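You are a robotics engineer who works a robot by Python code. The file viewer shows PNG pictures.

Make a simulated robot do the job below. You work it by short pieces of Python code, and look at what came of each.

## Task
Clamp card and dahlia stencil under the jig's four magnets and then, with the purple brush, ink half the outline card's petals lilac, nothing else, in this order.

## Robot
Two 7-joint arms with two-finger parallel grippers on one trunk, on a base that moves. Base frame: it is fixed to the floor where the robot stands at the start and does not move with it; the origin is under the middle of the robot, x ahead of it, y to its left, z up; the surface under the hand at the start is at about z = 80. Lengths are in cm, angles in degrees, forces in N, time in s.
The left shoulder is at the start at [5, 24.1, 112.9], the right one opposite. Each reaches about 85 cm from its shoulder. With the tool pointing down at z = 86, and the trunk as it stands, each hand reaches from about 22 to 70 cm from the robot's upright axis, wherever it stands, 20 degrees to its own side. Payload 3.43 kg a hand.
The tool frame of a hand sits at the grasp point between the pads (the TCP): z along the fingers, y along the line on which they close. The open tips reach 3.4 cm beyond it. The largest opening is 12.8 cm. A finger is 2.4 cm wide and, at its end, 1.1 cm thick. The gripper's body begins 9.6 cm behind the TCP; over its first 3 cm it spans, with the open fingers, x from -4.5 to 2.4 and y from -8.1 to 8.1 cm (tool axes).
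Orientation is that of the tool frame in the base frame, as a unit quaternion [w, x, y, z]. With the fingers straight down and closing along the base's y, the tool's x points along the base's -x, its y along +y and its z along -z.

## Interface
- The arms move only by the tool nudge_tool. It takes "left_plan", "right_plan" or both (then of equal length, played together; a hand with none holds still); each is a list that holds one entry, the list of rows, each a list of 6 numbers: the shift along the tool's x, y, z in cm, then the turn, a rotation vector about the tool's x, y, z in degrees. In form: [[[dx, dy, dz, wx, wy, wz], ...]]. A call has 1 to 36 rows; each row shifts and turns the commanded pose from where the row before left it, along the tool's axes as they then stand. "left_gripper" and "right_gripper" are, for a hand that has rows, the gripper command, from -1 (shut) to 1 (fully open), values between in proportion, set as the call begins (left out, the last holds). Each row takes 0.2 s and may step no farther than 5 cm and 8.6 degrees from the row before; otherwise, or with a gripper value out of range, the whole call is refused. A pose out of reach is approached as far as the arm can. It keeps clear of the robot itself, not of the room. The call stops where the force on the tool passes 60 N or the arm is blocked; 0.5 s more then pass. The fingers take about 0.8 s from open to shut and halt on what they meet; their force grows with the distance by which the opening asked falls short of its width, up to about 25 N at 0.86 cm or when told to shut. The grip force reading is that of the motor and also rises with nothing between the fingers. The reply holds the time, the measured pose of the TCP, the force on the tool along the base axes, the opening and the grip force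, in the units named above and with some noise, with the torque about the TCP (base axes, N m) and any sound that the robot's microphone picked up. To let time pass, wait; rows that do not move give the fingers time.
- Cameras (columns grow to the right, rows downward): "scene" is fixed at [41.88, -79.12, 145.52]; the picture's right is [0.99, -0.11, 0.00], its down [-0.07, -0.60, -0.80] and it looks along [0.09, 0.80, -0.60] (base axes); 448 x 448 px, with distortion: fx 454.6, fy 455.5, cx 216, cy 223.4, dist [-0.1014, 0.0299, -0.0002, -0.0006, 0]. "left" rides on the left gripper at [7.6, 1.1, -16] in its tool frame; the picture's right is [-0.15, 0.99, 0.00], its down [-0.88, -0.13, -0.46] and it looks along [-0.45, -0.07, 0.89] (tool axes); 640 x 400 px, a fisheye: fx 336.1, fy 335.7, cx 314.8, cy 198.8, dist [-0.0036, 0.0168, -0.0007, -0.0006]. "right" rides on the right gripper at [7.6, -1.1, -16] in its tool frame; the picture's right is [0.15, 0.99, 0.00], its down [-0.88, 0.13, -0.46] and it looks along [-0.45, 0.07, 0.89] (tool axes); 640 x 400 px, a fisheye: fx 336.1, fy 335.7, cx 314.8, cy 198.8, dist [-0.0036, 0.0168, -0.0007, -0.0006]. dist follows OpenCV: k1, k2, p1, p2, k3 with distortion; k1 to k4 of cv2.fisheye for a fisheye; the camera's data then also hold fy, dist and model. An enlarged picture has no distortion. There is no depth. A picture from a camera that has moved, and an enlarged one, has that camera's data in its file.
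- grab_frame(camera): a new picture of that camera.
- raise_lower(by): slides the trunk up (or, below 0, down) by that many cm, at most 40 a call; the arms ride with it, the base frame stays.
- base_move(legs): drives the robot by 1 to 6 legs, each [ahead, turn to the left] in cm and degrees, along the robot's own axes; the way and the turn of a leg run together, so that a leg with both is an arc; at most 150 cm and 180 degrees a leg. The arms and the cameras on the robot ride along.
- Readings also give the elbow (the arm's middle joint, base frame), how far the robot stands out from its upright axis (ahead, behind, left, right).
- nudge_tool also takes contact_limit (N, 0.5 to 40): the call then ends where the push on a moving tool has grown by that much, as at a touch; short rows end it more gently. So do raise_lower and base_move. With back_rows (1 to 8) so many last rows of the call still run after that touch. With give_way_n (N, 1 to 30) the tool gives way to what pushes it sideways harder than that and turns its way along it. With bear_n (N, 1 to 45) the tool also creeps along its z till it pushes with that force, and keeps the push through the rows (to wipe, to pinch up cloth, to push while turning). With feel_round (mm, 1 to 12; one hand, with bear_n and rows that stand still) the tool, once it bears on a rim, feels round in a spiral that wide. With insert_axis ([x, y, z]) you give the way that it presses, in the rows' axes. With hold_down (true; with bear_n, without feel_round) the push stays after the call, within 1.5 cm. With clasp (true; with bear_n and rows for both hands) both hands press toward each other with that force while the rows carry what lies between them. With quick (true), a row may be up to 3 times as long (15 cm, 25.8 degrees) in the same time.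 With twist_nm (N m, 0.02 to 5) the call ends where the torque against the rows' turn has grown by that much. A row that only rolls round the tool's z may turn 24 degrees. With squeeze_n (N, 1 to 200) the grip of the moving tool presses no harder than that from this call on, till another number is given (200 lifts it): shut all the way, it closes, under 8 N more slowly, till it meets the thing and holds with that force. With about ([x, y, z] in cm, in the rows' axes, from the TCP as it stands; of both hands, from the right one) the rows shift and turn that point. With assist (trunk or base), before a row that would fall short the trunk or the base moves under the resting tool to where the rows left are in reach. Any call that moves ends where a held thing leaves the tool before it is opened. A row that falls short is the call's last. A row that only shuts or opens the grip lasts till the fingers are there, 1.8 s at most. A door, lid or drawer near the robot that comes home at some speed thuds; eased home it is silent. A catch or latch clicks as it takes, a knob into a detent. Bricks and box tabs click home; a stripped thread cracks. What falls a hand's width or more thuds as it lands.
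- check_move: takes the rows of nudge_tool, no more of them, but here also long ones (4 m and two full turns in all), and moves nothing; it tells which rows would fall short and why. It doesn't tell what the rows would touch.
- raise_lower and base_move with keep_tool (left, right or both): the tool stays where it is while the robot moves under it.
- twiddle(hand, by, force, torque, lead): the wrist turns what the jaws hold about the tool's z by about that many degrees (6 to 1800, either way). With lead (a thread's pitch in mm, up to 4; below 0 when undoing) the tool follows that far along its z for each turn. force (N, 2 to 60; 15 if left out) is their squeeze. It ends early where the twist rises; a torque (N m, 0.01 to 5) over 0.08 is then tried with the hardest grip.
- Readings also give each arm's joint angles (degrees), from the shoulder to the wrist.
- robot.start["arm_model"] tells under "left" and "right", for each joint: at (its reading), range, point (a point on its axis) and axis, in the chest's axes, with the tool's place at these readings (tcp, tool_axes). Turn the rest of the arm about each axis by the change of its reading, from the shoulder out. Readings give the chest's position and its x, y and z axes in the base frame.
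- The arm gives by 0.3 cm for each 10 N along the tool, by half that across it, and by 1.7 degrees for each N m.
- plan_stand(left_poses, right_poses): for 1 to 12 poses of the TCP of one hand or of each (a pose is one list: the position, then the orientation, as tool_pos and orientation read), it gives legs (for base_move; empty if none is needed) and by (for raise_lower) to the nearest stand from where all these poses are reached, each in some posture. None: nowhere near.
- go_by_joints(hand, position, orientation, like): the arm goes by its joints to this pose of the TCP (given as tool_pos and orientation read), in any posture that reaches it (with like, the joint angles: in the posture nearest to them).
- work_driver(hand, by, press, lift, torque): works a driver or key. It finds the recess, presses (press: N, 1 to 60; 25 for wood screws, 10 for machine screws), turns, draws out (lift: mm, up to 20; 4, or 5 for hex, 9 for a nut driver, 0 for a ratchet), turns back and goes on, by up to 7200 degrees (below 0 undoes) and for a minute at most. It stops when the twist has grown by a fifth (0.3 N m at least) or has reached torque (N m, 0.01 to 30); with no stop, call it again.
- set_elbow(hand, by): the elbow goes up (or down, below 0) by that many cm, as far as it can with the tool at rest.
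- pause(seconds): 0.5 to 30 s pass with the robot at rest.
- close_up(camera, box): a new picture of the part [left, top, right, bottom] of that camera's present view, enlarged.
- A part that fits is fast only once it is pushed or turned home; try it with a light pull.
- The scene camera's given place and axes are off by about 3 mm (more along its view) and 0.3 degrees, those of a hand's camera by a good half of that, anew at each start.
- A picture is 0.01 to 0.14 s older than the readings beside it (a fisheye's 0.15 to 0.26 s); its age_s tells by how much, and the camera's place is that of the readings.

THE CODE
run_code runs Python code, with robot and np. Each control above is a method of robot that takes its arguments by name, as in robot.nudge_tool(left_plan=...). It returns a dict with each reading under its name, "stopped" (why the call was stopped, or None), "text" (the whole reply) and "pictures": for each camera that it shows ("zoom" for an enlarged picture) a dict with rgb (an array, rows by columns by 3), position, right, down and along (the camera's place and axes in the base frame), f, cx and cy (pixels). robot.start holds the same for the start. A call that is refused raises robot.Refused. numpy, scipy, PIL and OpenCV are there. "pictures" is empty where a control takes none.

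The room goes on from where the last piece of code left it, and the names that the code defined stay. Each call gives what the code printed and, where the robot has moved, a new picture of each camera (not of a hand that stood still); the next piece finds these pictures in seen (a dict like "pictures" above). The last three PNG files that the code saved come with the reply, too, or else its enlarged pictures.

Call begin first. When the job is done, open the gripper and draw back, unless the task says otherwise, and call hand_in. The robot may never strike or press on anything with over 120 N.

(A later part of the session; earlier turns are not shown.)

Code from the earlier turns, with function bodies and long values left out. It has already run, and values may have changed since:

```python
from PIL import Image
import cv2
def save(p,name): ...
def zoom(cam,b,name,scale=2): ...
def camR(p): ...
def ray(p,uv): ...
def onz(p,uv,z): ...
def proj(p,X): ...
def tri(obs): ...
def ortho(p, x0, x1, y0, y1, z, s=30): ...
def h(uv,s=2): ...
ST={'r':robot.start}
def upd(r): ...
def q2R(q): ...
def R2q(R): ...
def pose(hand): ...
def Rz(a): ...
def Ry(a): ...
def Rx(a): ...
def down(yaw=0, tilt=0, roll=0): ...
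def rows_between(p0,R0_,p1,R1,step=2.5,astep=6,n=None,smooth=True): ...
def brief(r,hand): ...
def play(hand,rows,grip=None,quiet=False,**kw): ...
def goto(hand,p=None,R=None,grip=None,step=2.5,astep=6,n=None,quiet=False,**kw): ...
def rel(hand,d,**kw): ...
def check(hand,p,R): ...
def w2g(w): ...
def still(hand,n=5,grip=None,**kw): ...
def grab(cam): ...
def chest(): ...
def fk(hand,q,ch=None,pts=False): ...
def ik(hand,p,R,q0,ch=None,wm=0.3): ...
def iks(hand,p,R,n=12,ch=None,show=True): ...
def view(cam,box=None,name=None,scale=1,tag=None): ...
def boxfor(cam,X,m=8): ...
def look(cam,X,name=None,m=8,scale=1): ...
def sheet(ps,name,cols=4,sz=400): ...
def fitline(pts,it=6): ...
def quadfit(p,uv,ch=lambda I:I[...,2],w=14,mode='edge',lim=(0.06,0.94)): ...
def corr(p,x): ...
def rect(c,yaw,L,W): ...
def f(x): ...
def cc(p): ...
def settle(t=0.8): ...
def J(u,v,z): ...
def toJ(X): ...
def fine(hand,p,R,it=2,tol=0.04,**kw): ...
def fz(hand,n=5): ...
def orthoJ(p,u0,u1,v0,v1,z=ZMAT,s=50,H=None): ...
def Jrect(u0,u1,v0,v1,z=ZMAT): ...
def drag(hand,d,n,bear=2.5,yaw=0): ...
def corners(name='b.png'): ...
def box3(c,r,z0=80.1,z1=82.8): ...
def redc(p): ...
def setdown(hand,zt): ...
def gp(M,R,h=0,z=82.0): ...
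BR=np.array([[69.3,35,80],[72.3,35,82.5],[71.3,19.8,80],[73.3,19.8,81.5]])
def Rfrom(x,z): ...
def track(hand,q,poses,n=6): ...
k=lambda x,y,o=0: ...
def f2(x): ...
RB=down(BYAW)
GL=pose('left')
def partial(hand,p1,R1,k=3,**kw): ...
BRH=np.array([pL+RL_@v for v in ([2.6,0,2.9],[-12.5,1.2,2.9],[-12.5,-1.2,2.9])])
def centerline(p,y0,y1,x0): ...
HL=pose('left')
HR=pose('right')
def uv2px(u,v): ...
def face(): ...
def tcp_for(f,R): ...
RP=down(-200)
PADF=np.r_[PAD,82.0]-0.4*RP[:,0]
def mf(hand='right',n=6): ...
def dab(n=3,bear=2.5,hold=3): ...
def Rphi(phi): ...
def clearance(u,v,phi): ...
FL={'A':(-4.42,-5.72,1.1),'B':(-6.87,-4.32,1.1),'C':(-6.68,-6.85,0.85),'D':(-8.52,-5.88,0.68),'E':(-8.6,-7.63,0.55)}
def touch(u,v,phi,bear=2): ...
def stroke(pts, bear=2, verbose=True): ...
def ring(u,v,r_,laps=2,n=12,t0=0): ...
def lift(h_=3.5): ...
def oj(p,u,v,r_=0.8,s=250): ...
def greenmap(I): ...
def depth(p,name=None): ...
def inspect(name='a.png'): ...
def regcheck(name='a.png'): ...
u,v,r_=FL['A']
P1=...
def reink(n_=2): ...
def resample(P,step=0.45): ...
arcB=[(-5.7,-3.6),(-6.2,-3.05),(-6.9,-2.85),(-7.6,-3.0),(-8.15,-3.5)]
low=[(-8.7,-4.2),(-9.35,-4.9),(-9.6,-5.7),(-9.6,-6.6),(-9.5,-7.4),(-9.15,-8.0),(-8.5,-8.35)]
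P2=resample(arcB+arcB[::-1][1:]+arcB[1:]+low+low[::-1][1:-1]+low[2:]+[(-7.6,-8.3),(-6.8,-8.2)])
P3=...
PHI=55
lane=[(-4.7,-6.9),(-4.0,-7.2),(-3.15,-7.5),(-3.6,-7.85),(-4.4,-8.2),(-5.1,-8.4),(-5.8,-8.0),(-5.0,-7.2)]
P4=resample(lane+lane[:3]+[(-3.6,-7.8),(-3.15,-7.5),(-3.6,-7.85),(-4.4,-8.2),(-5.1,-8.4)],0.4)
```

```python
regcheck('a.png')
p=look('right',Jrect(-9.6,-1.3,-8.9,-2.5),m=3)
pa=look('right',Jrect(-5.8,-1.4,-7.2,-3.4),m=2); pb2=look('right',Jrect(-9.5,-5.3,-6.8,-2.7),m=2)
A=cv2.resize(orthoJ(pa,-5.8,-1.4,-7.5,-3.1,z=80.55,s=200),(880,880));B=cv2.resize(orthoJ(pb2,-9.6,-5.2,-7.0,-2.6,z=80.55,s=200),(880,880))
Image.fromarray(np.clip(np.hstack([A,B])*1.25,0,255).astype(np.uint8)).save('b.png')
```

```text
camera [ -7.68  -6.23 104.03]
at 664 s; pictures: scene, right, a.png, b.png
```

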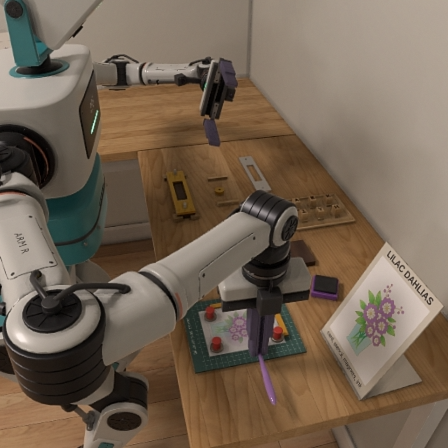

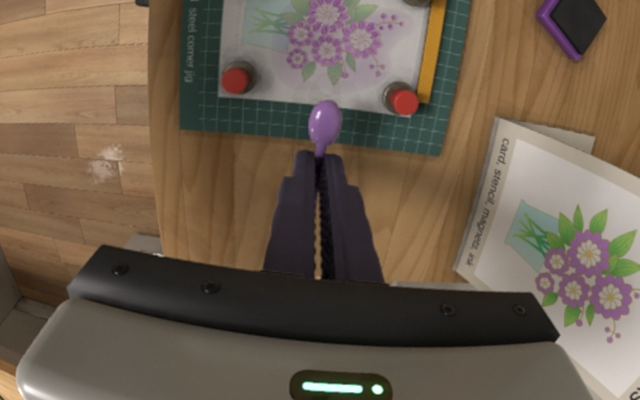

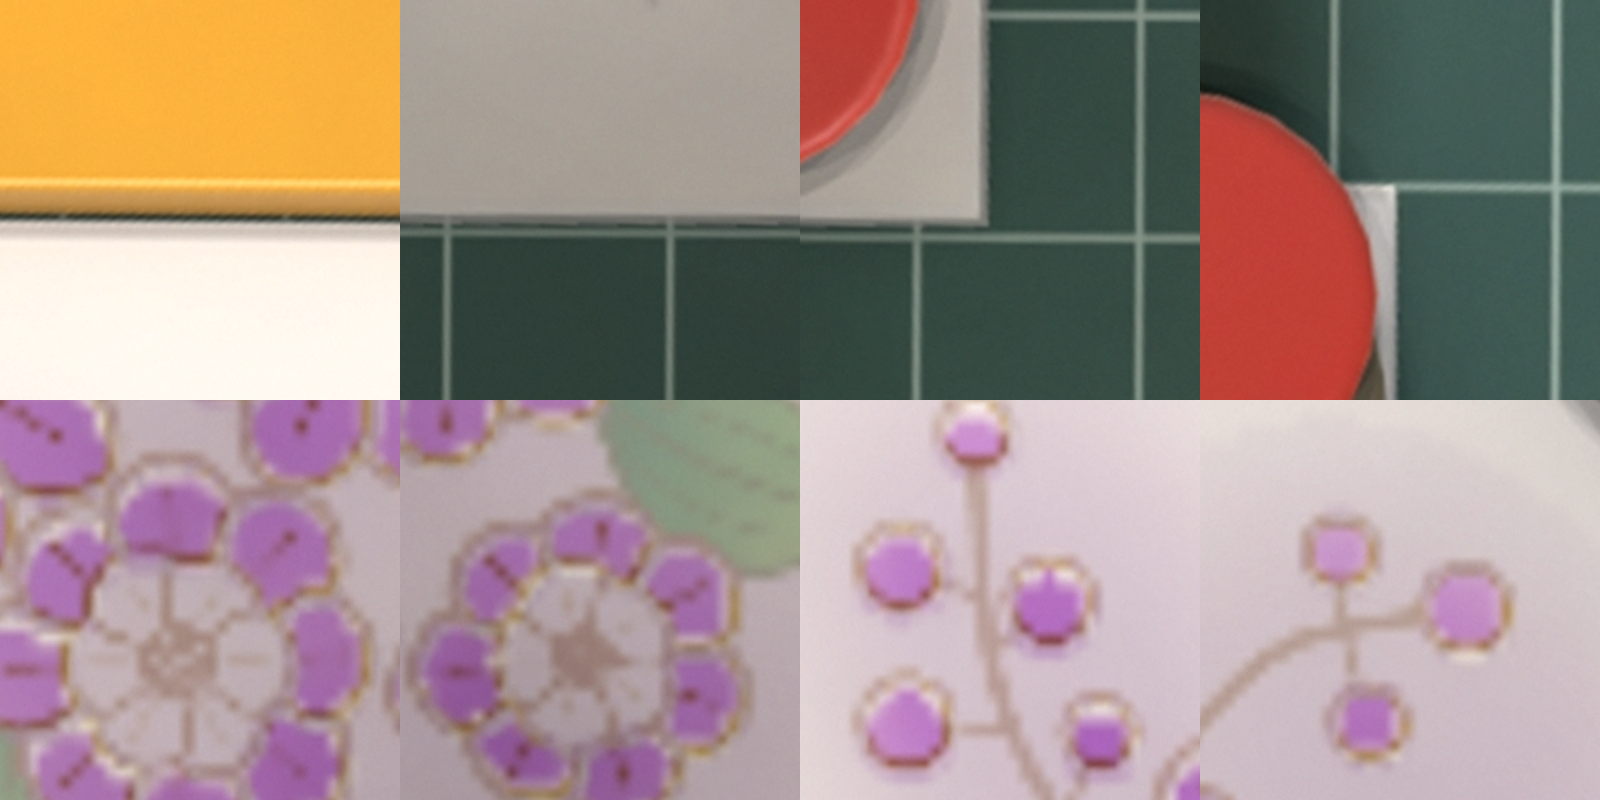

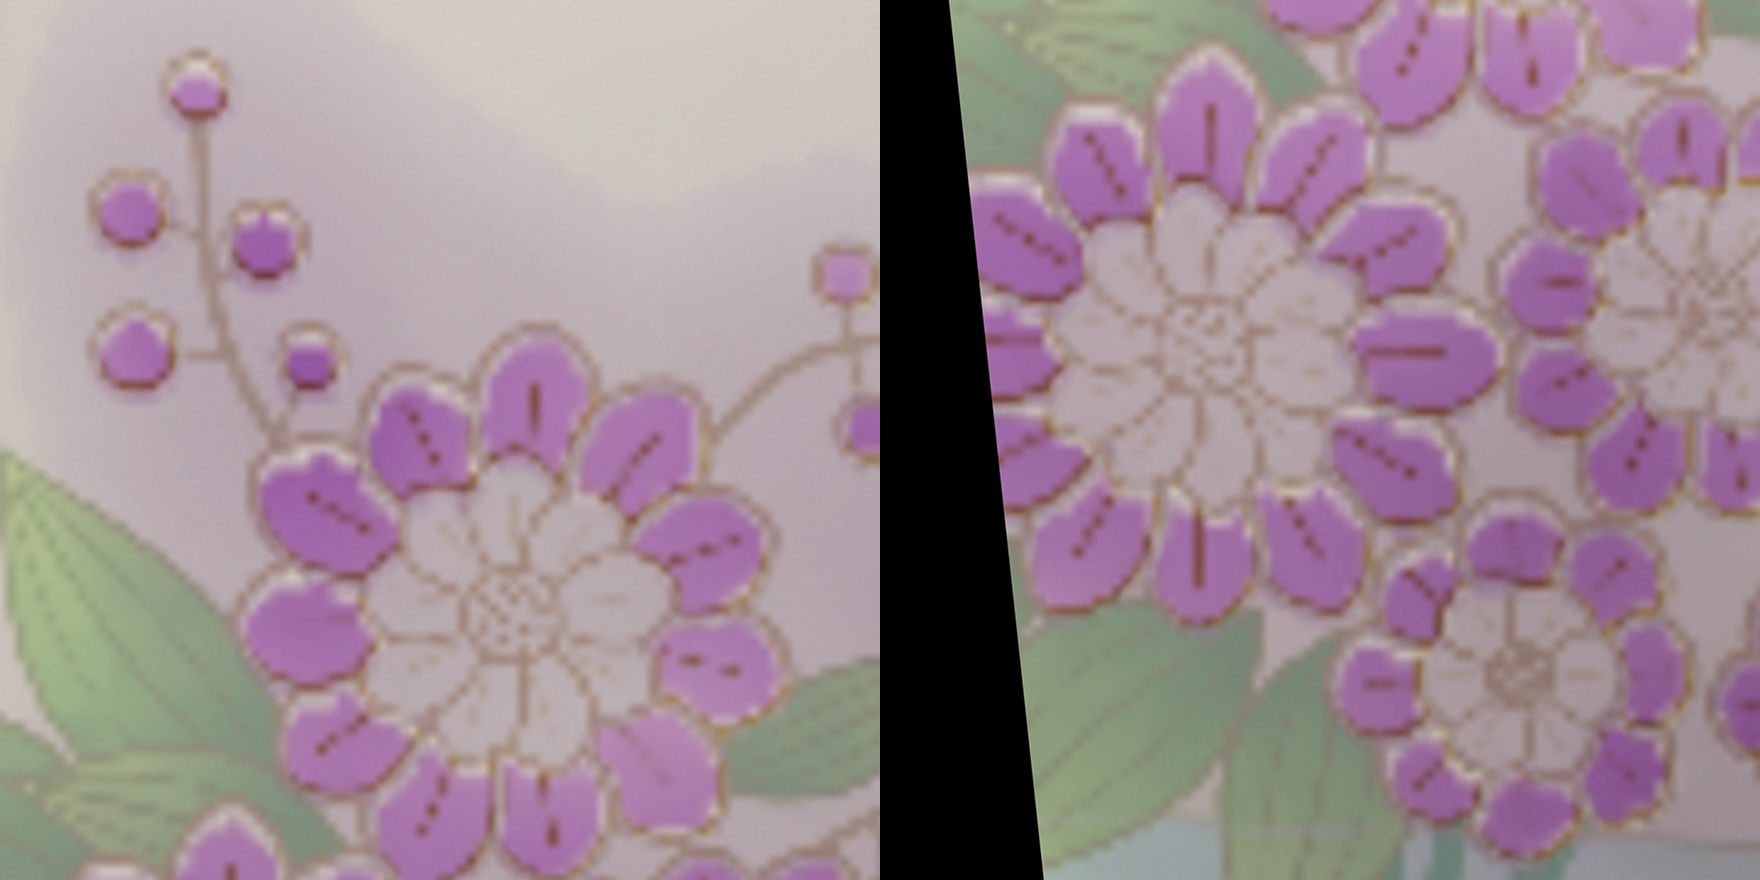

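```python
PHI=55
lane=[(-5.1,-6.4),(-4.6,-6.9),(-3.9,-7.2),(-3.05,-7.4)]
P5=resample(lane+[(-3.5,-7.7),(-3.05,-7.4),(-3.5,-7.7),(-3.05,-7.4)]+lane[::-1][1:]+[(-4.6,-6.9),(-5.1,-6.4)],0.4)
print(len(P5),np.min([clearance(*w,PHI) for w in P5],axis=0))
goto('right',tcp_for(J(*P5[0],85),Rphi(PHI)),Rphi(PHI),astep=7,quiet=True)
touch(*P5[0],PHI)
stroke(P5[1:])
lift()
I6,D6=inspect()
z2=view('right',[200,0,440,200],'b.png',1.5)
```

```text
22 [0.33 1.33 0.67]
  touch [-5.01 -6.39 80.69] [0.8, 0.1, 1.3] None
  stroke 675.5 [-5.2  -6.57 80.48] aim [-5.1 -6.4] [0.6, -0.5, 2.0] None
shift -2 7 0.84 n 57 min/median/max 0.23 0.32 0.39
at 680 s; pictures: scene, right, a.png, b.png
```

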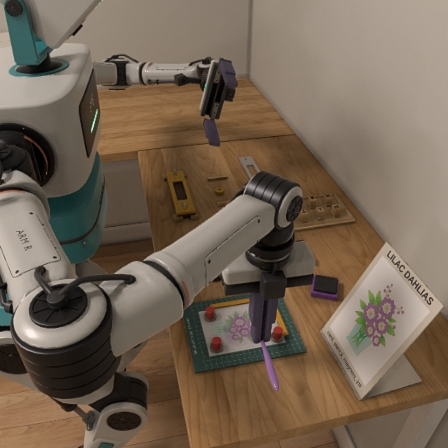

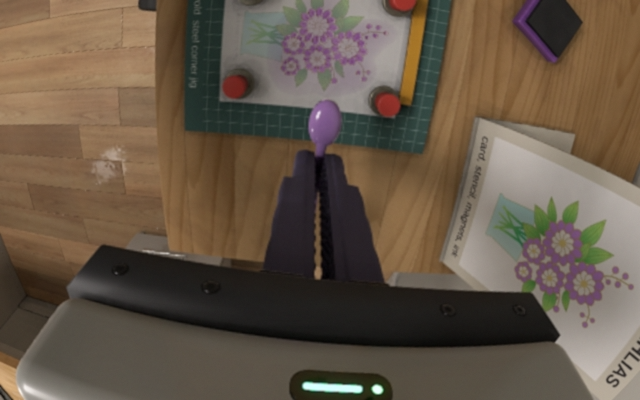

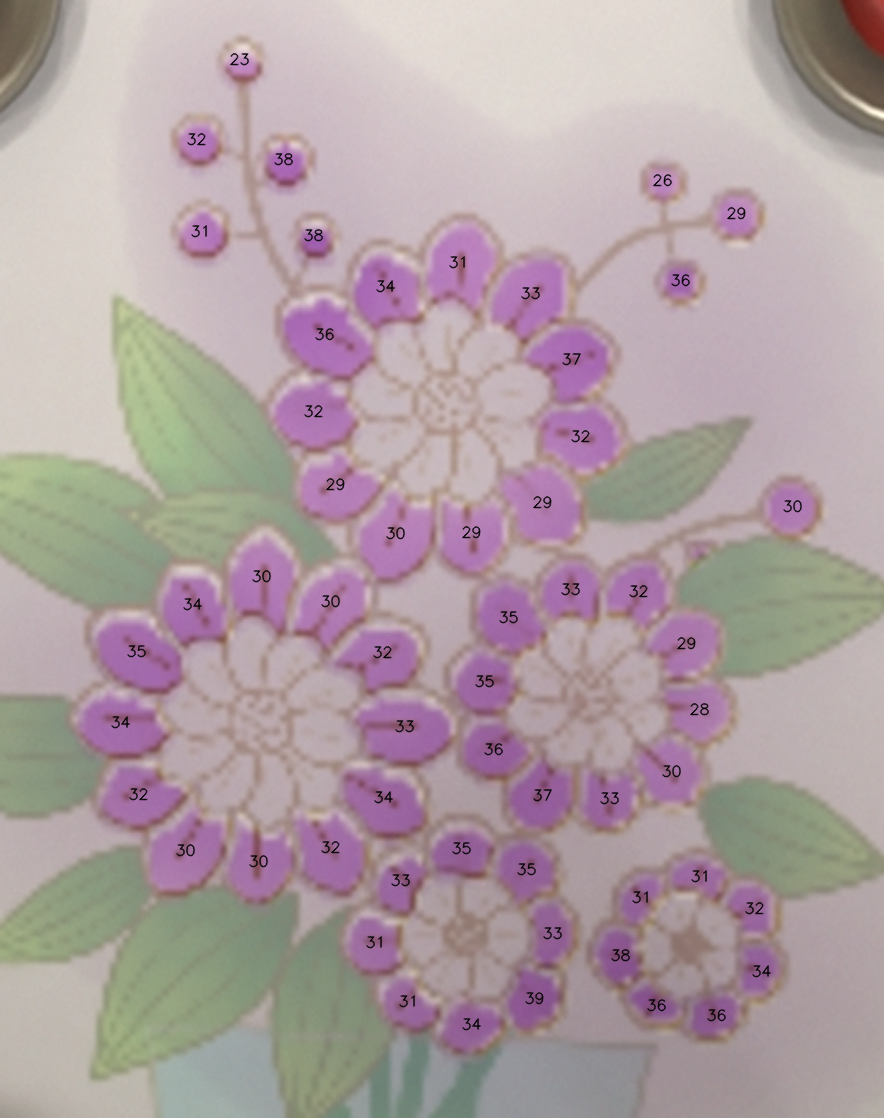

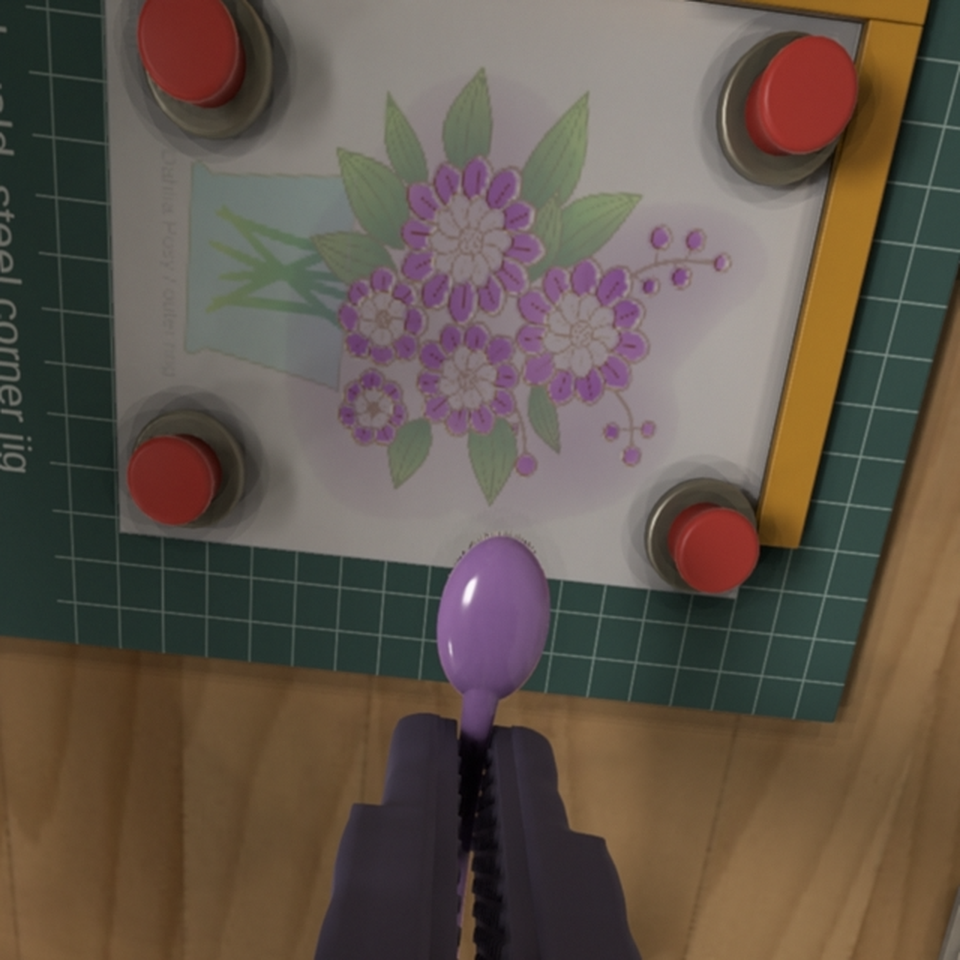

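```python
rel('right',[0,0,8],step=2)
goto('right',[54,-26,106],down(-90))
partial('right',HR[0]+[-2,-8,0.5],HR[1],4)
fine('right',HR[0],HR[1],step=1.5,it=1)
goto('left',HL[0]+[0,7,0],HL[1],grip=w2g(3.5)); settle()
pR,RR_=pose('right')
HB=np.array([pR+RR_@v for v in ([-10.5,-2,2],[5.2,2,4.5],[5.2,-2,2],[-10.5,2,4.5])])
a=view('right',[230,60,410,240]); b=look('left',HB,m=6); c=look('scene',HB,m=6)
sheet([a,b,c],'a.png',3,640)
```

```text
t=681.8 right p=[ 53.96 -32.63  98.18] z=[-0.004, -0.002, -1.0] y=[0.998, 0.066, -0.004] F=[-1.1, 0.5, 0.0] w=0.48 gf=25.2 stop=None
t=683.7 right p=[ 54.02 -25.71 106.07] z=[0.001, 0.001, -1.0] y=[1.0, -0.0, 0.001] F=[-0.5, 0.3, 0.5] w=0.48 gf=24.6 stop=None
t=685.5 right p=[ 55.17 -22.29 106.58] z=[-0.285, 0.311, -0.907] y=[0.885, -0.279, -0.373] F=[-0.3, -0.1, -0.2] w=0.48 gf=26.0 stop=None
     [105.1, 49.5, -84.8, 87.5, -54.5, 106.3, -22.6] [38.59, -46.38, 119.27] [12.74, 0.12, 113.23]
t=687.4 right p=[ 56.37 -18.26 107.93] z=[-0.393, 0.654, -0.646] y=[0.56, -0.387, -0.732] F=[-0.6, -0.2, -0.2] w=0.48 gf=24.8 stop=None
     [97.8, 49.8, -84.4, 78.9, -36.6, 98.8, -7.6] [39.25, -46.77, 116.56] [12.83, 0.04, 113.49]
t=689.3 right p=[ 57.55 -14.63 108.46] z=[-0.287, 0.905, -0.313] y=[0.133, -0.286, -0.949] F=[-0.1, 1.2, 0.3] w=0.48 gf=24.8 stop=None
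     [88.0, 55.4, -83.0, 83.8, -21.0, 81.5, 6.1] [37.22, -48.58, 113.2] [12.84, 0.05, 113.49]
t=691.4 right p=[ 58.73 -11.02 109.21] z=[-0.004, 1.0, 0.012] y=[-0.253, 0.011, -0.968] F=[-1.1, -0.6, -0.2] w=0.48 gf=25.0 stop=None
     [77.8, 62.9, -82.7, 99.4, -3.3, 54.0, 10.9] [33.36, -50.43, 110.77] [12.85, -0.13, 113.63]
t=694.7 right p=[ 60.8   -3.04 108.79] z=[-0.007, 1.0, 0.004] y=[-0.259, 0.002, -0.966] F=[1.7, -0.6, -0.2] w=0.48 gf=24.7 stop=None
t=696.4 left p=[ 52.91   9.74 110.85] z=[-0.008, -1.0, 0.001] y=[-0.261, 0.001, -0.965] F=[1.1, 0.3, -0.8] w=8.52 gf=0.1 stop=None
at 697 s; pictures: scene, right, left, a.png
```

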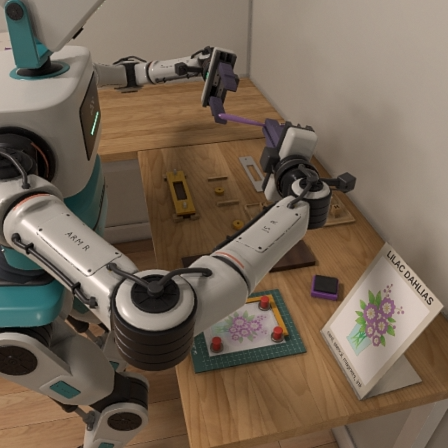

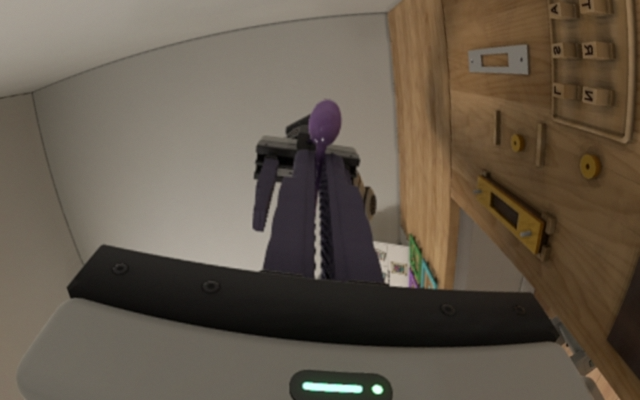

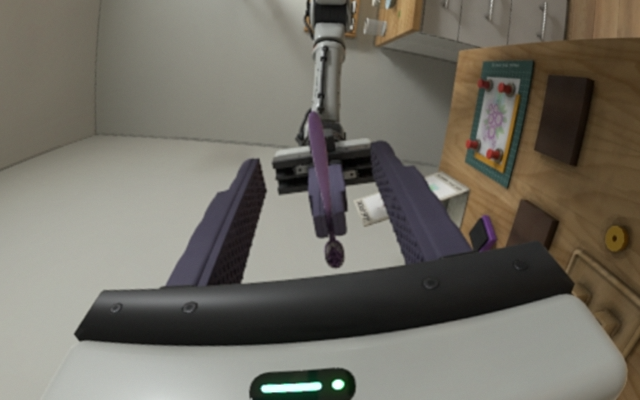

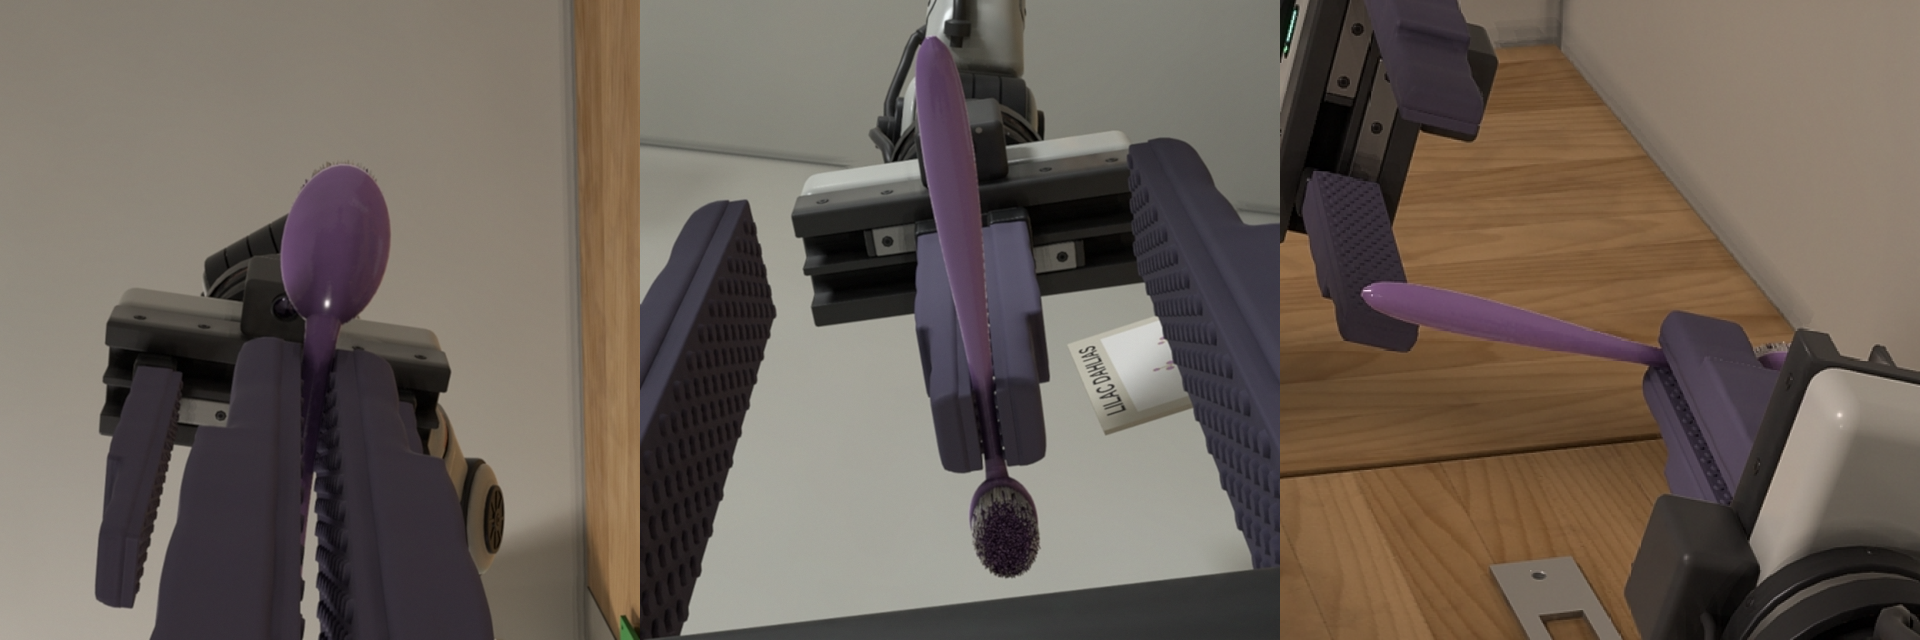

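```python
still('left',5,grip=w2g(3.5))
def Ltarget():
    pR,RR_=pose('right'); return pR+RR_@HR[1].T@(HL[0]-HR[0]),RR_@HR[1].T@HL[1]
pt,Rt=Ltarget()
fine('left',pt-2*Rt[:,2],Rt,step=1,it=1)
fine('left',pt,Rt,step=0.4,it=1)
for i in range(4):
    pt,Rt=Ltarget(); pL,RL_=pose('left'); e=RL_.T@(pt-pL); print(e)
    if np.abs(e[1:]).max()<0.07: break
    play('left',[[float(v) for v in e*0.25]+[0,0,0]]*2,quiet=True); settle(0.6)
b=view('left',[220,70,420,270]); c=look('scene',HB,m=6)
sheet([b,c],'a.png',2,720)
```

```text
t=699.2 left p=[ 52.93   9.73 110.86] z=[-0.008, -1.0, -0.005] y=[-0.259, 0.007, -0.966] F=[0.2, 0.5, 0.0] w=3.48 gf=0.1 stop=None
t=702.6 left p=[ 52.95   4.8  110.97] z=[0.0, -1.0, -0.0] y=[-0.253, -0.0, -0.968] F=[1.0, 0.0, 0.9] w=3.48 gf=0.0 stop=None
t=705.8 left p=[ 52.86   2.96 111.08] z=[-0.0, -1.0, -0.003] y=[-0.261, 0.003, -0.965] F=[0.1, 0.1, -0.7] w=3.48 gf=0.1 stop=None
[-0.13  0.13  0.07]
[-0.05  0.03  0.04]
at 707 s; pictures: scene, left, a.png
```

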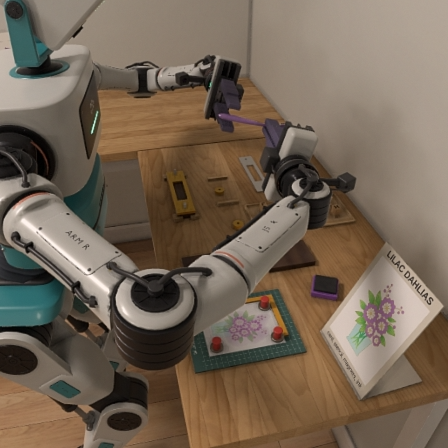

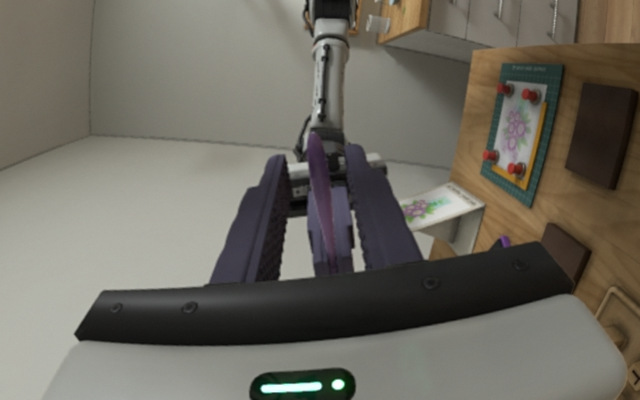

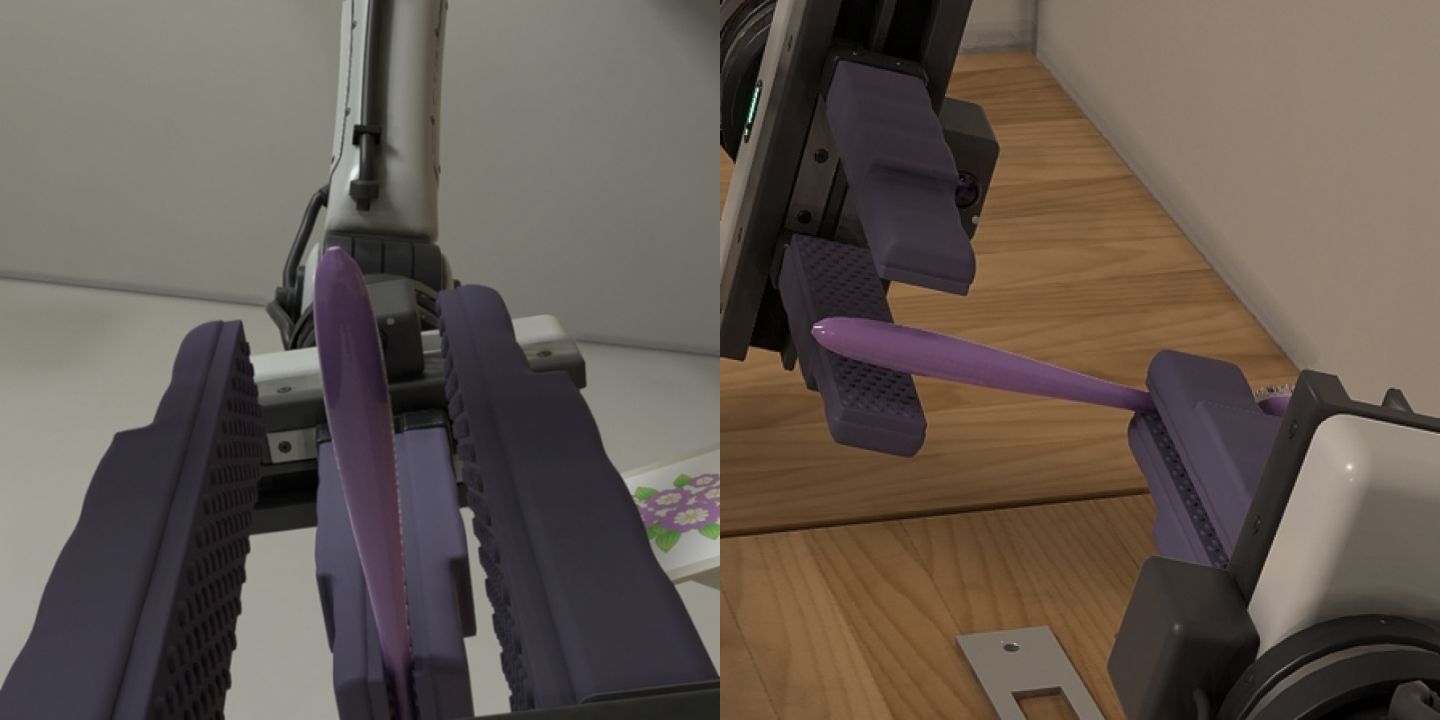

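```python
c=look('scene',BRH,m=10); Image.fromarray(cv2.resize(c['rgb'],(800,800),interpolation=cv2.INTER_CUBIC)).save('a.png')
I=cv2.resize(c['rgb'],(800,800),interpolation=cv2.INTER_CUBIC).astype(float)
m=(I[...,0]>100)&(I[...,0]-I[...,1]>25)&(I[...,2]-I[...,1]>15); m[:300]=0;m[380:]=0
ys,xs=np.where(m); x0=xs.min(); now=np.array([x0,ys[xs<x0+3].mean()]); print(now,'before',(113,337))
old=HL[0]+HL[1]@[2.26,-0.03,2.92]
bias=proj(c,old)[0]-np.array([113,337])*448/800
X,e=tri([(c,now*448/800+bias),(cc(b),(297,219))]); pL,RL_=pose('left'); print(RL_.T@(X-pL),e)
d=RL_.T@ray(cc(b),(296,228))[0]; o=RL_.T@(cc(b)['position']-pL); print('earlier pixel at z=2.92',o+d*(2.92-o[2])/d[2])
```

```text
[112.   341.48] before (113, 337)
[2.28 0.07 3.01] [0.03 0.03]
earlier pixel at z=2.92 [2.11 0.   2.92]
at 707 s; pictures: a.png
```

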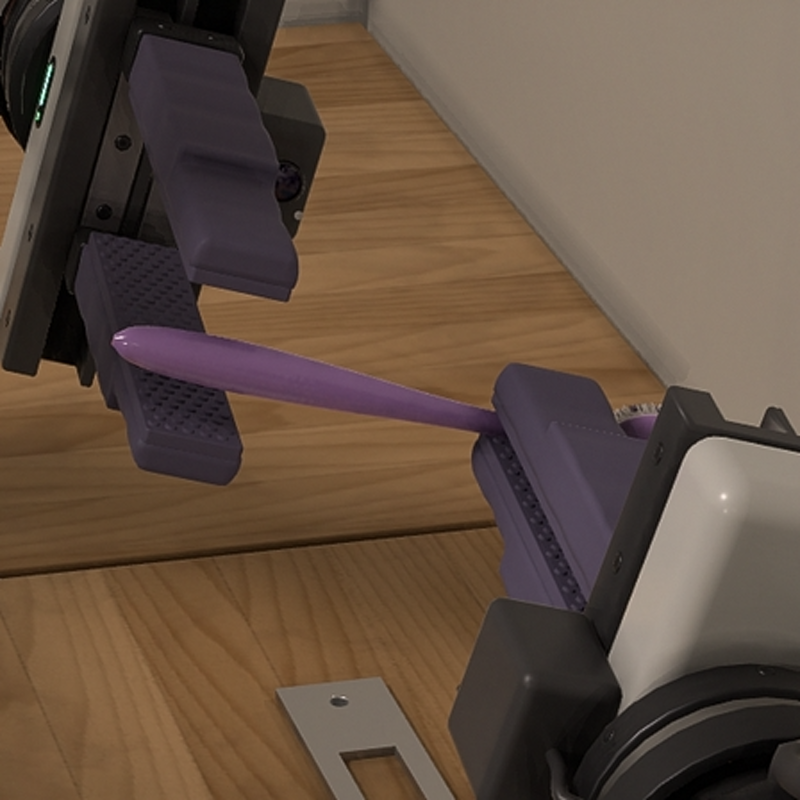

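```python
play('left',[[0.03,0.02,0.05,0,0,0]]*2,quiet=True); settle(0.6)
r=still('left',8,grip=-1,squeeze_n=16); r=settle(0.8); brief(r,'left')
if 1.0<r['left_gripper_width']<1.25 and r['left_finger_force']>10:
    still('right',6,grip=w2g(3.5))
    rel('right',[0,-8,0],step=1.2); settle(0.6)
    brief(ST['r'],'left')
a=look('right',BRH,m=10); b=view('left',[220,70,420,270]); c=look('scene',BRH,m=10)
sheet([a,b,c],'a.png',3,640)
```

```text
t=711.0 left p=[ 52.81   2.85 110.88] z=[-0.0, -1.0, -0.003] y=[-0.261, 0.003, -0.965] F=[0.2, -0.5, -0.8] w=1.11 gf=14.6 stop=None
t=711.8 left p=[ 52.81   2.85 110.88] z=[-0.0, -1.0, -0.003] y=[-0.261, 0.003, -0.965] F=[-0.6, -0.3, -1.7] w=1.11 gf=14.2 stop=None
t=713.6 right p=[ 60.81  -3.04 108.82] z=[-0.006, 1.0, 0.005] y=[-0.262, 0.003, -0.965] F=[0.0, 0.9, 0.2] w=3.49 gf=0.0 stop=None
t=715.7 right p=[ 60.57 -11.03 108.84] z=[-0.006, 1.0, 0.005] y=[-0.262, 0.003, -0.965] F=[0.0, -0.1, -0.1] w=3.49 gf=0.0 stop=None
t=716.3 left p=[ 52.82   2.85 110.88] z=[-0.0, -1.0, -0.003] y=[-0.261, 0.003, -0.965] F=[0.5, -0.3, 0.8] w=1.11 gf=14.9 stop=None
at 716 s; pictures: scene, right, left, a.png
```

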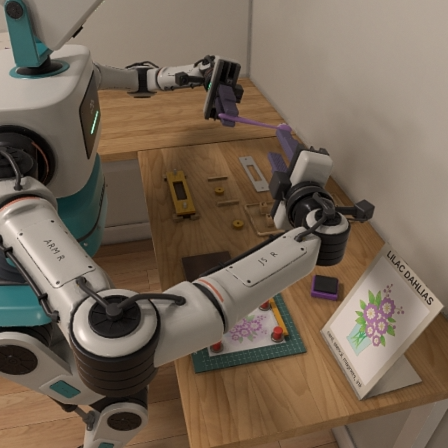

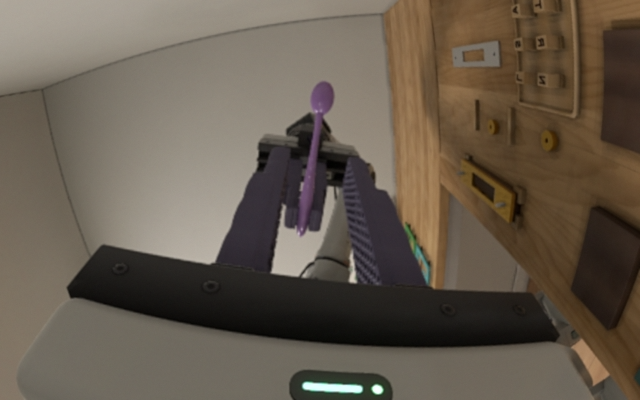

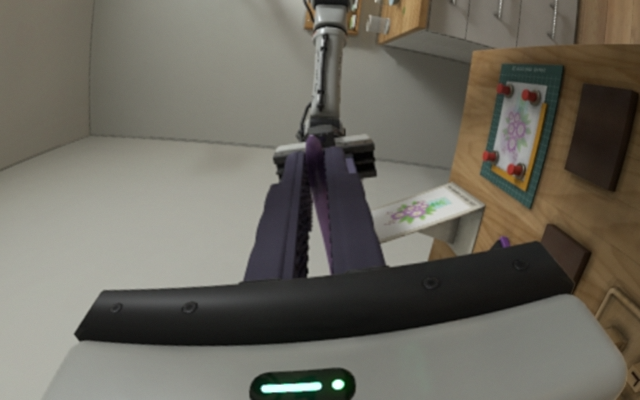

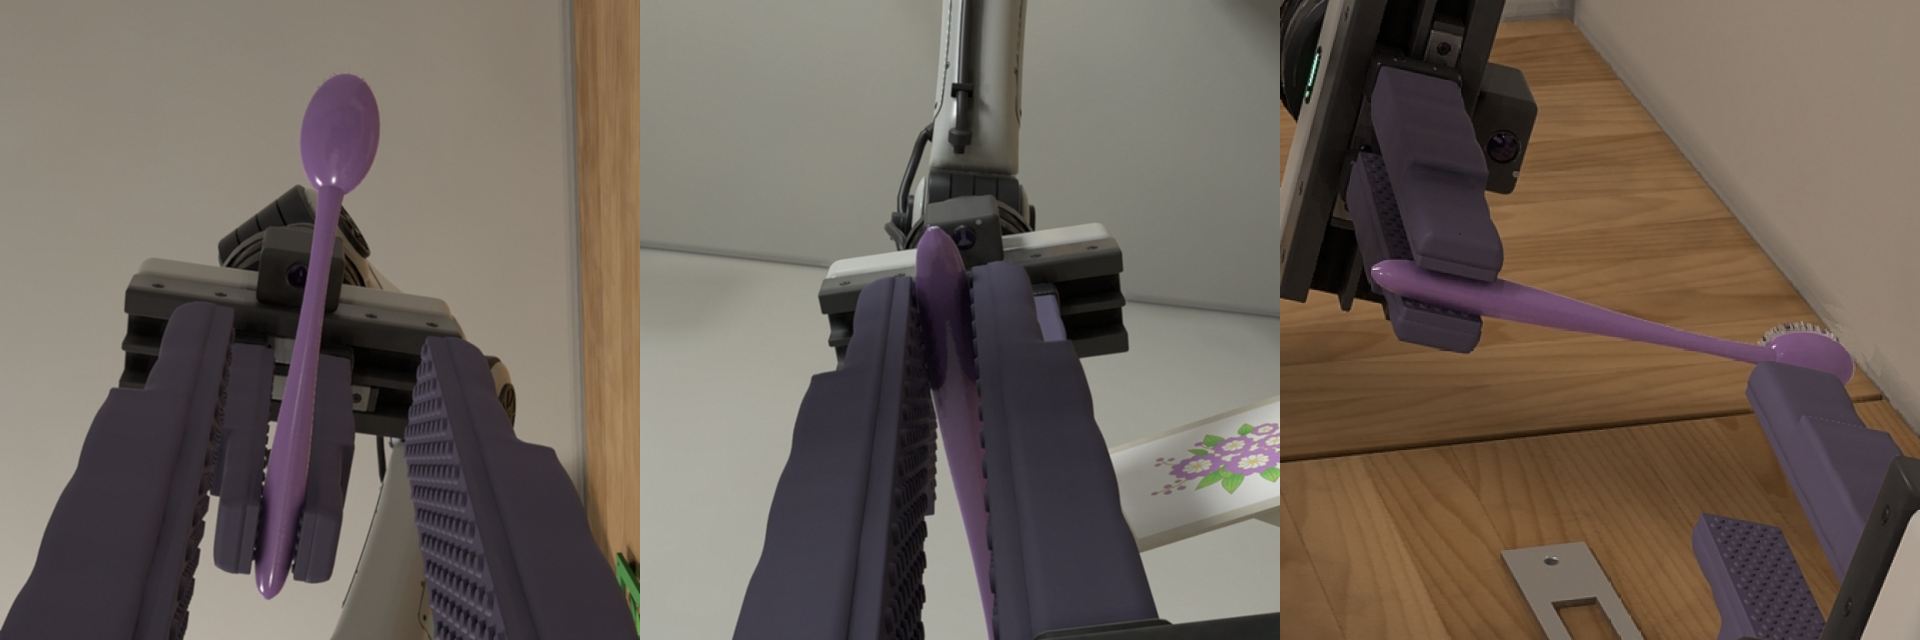

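```python
partial('right',[52,-28,107],down(-90),3)
partial('left',[60,21,104],RB,4)
goto('left',[70.8,23.3,95],RB)
fine('left',GL[0]+[0,0,1.0],RB,step=1.2,it=1)
b=view('left',[220,70,420,270]); c=view('scene',[255,140,315,200])
sheet([b,c],'a.png',2,640)
```

```text
t=718.6 right p=[ 57.95 -16.56 108.2 ] z=[-0.352, 0.834, -0.425] y=[0.28, -0.34, -0.898] F=[-0.2, -0.2, -0.4] w=3.49 gf=0.1 stop=None
     [90.5, 51.9, -81.3, 77.3, -26.9, 91.4, 1.9] [38.43, -47.32, 113.56] [12.75, 0.01, 113.06]
t=720.9 right p=[ 54.75 -22.44 107.62] z=[-0.346, 0.432, -0.833] y=[0.793, -0.34, -0.506] F=[0.5, -0.2, 0.6] w=3.49 gf=0.0 stop=None
     [101.5, 51.1, -81.5, 83.9, -49.1, 107.4, -17.4] [38.52, -47.03, 117.45] [12.8, -0.04, 113.27]
t=723.4 right p=[ 52.07 -27.94 106.95] z=[-0.001, -0.004, -1.0] y=[1.0, -0.004, -0.001] F=[-1.0, -0.5, -0.7] w=3.49 gf=0.0 stop=None
     [115.3, 59.1, -88.1, 109.3, -69.3, 107.8, -36.2] [33.87, -49.71, 120.96] [12.8, -0.05, 113.26]
t=725.1 left p=[ 54.94   7.48 109.25] z=[0.225, -0.911, -0.347] y=[-0.537, 0.181, -0.824] F=[0.3, 0.1, 0.5] w=1.11 gf=14.3 stop=None
     [72.7, 66.3, -61.6, 123.8, -58.5, 39.8, -92.8] [31.54, 51.71, 110.07] [12.8, -0.05, 113.26]
t=726.9 left p=[ 56.08  11.85 107.44] z=[0.297, -0.677, -0.674] y=[-0.787, 0.226, -0.574] F=[0.5, 0.1, 0.3] w=1.11 gf=15.0 stop=None
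     [88.5, 63.9, -67.5, 121.7, -73.1, 60.9, -58.6] [33.11, 51.43, 113.59] [12.8, -0.04, 113.26]
t=728.6 left p=[ 58.33  16.51 105.74] z=[0.216, -0.34, -0.915] y=[-0.956, 0.118, -0.269] F=[0.9, -0.2, -0.2] w=1.11 gf=15.4 stop=None
     [100.4, 53.5, -75.7, 110.2, -76.7, 84.9, -39.7] [37.33, 48.1, 117.06] [12.7, 0.07, 113.07]
t=730.3 left p=[ 59.95  20.93 103.86] z=[0.001, -0.001, -1.0] y=[-0.994, -0.106, -0.001] F=[-0.3, 0.0, 0.4] w=1.11 gf=14.6 stop=None
     [104.6, 41.6, -84.2, 93.6, -77.8, 104.6, -29.7] [41.46, 43.25, 119.35] [12.7, 0.08, 113.07]
t=732.3 left p=[70.72 23.42 95.19] z=[0.001, 0.001, -1.0] y=[-0.994, -0.113, -0.001] F=[-0.7, -0.7, -0.6] w=1.11 gf=14.6 stop=None
t=736.4 left p=[71.94 23.12 84.37] z=[0.003, 0.0, -1.0] y=[-0.995, -0.105, -0.003] F=[-0.6, 1.1, 0.4] w=1.11 gf=14.5 stop=None
at 736 s; pictures: scene, right, left, a.png
```

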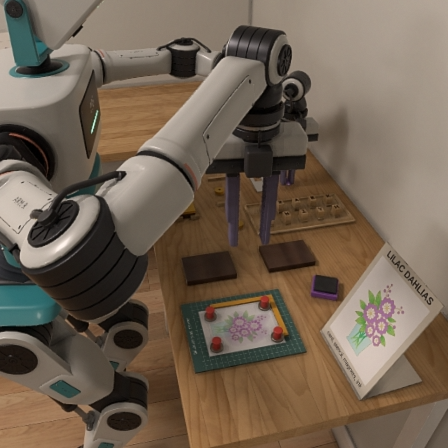

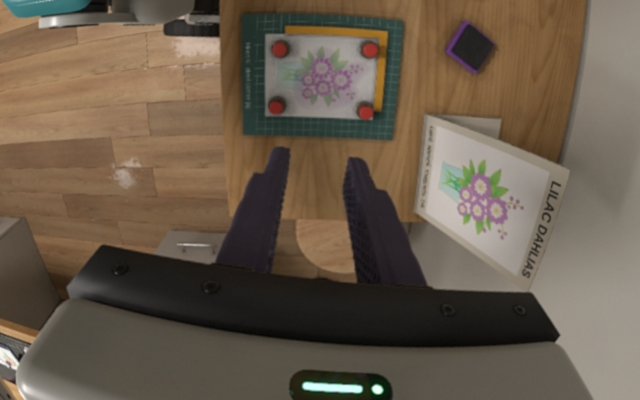

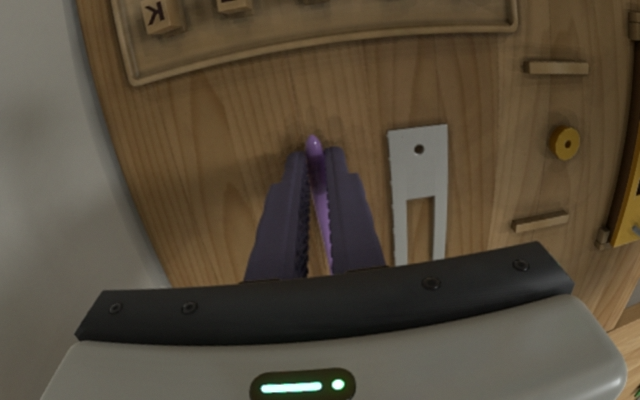

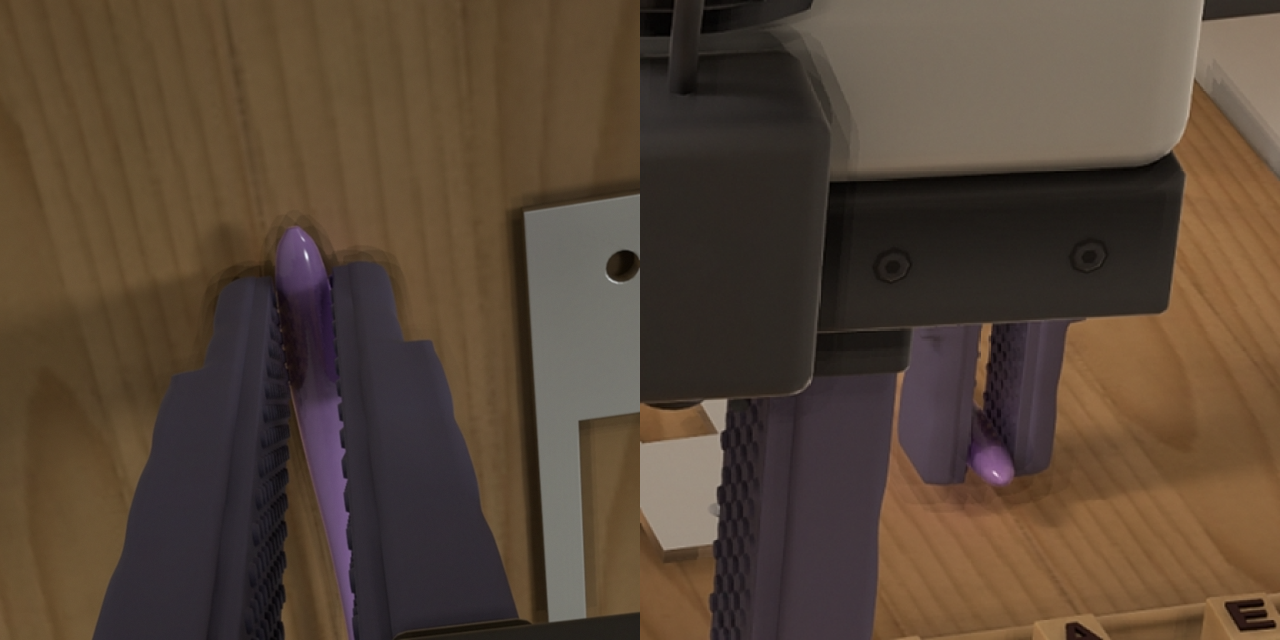

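```python
r=play('left',[[0,0,0.06,0,0,0]]*20,contact_limit=2.5)
if pose('left')[0][2]<83.65:
    still('left',6,grip=w2g(3.2))
    play('left',[[0,0,-0.3,0,0,0]]*2+[[0,0,-1.4,0,0,0]]*5)
    still('left',5,grip=1,squeeze_n=200); settle(0.8)
    a=look('left',BR,'a.png',m=10,scale=1.3)
    print(onz(cc(a),proj(cc(a),[[72.06,21,80.84]]),80.84),proj(cc(a),[[72.06,21,80.84],[70.6,34.42,81.68]])*1.3)
```

```text
t=741.1 left p=[71.96 23.25 83.39] z=[0.0, -0.0, -1.0] y=[-0.995, -0.105, 0.0] F=[0.5, 0.0, 0.5] w=1.11 gf=15.3 stop=stopped in row 20 (left hand): the force on the tool changed by as much as was asked; the commanded pose now lies on the row's line, as far along as the tool got
t=742.8 left p=[71.96 23.25 83.39] z=[0.0, -0.0, -1.0] y=[-0.995, -0.105, 0.0] F=[-0.1, -0.1, 0.1] w=3.21 gf=0.0 stop=None
t=744.7 left p=[71.8  23.12 90.97] z=[0.0, -0.0, -1.0] y=[-0.995, -0.105, 0.0] F=[0.6, -0.1, 0.4] w=3.21 gf=0.2 stop=None
t=747.0 left p=[71.73 23.29 91.02] z=[0.0, -0.0, -1.0] y=[-0.995, -0.105, 0.0] F=[-0.1, -0.8, 0.6] w=12.8 gf=0.0 stop=None
[[72.06 21.   80.84]] [[387.27 141.39]
 [478.47 730.06]]
at 748 s; pictures: scene, left, a.png
```

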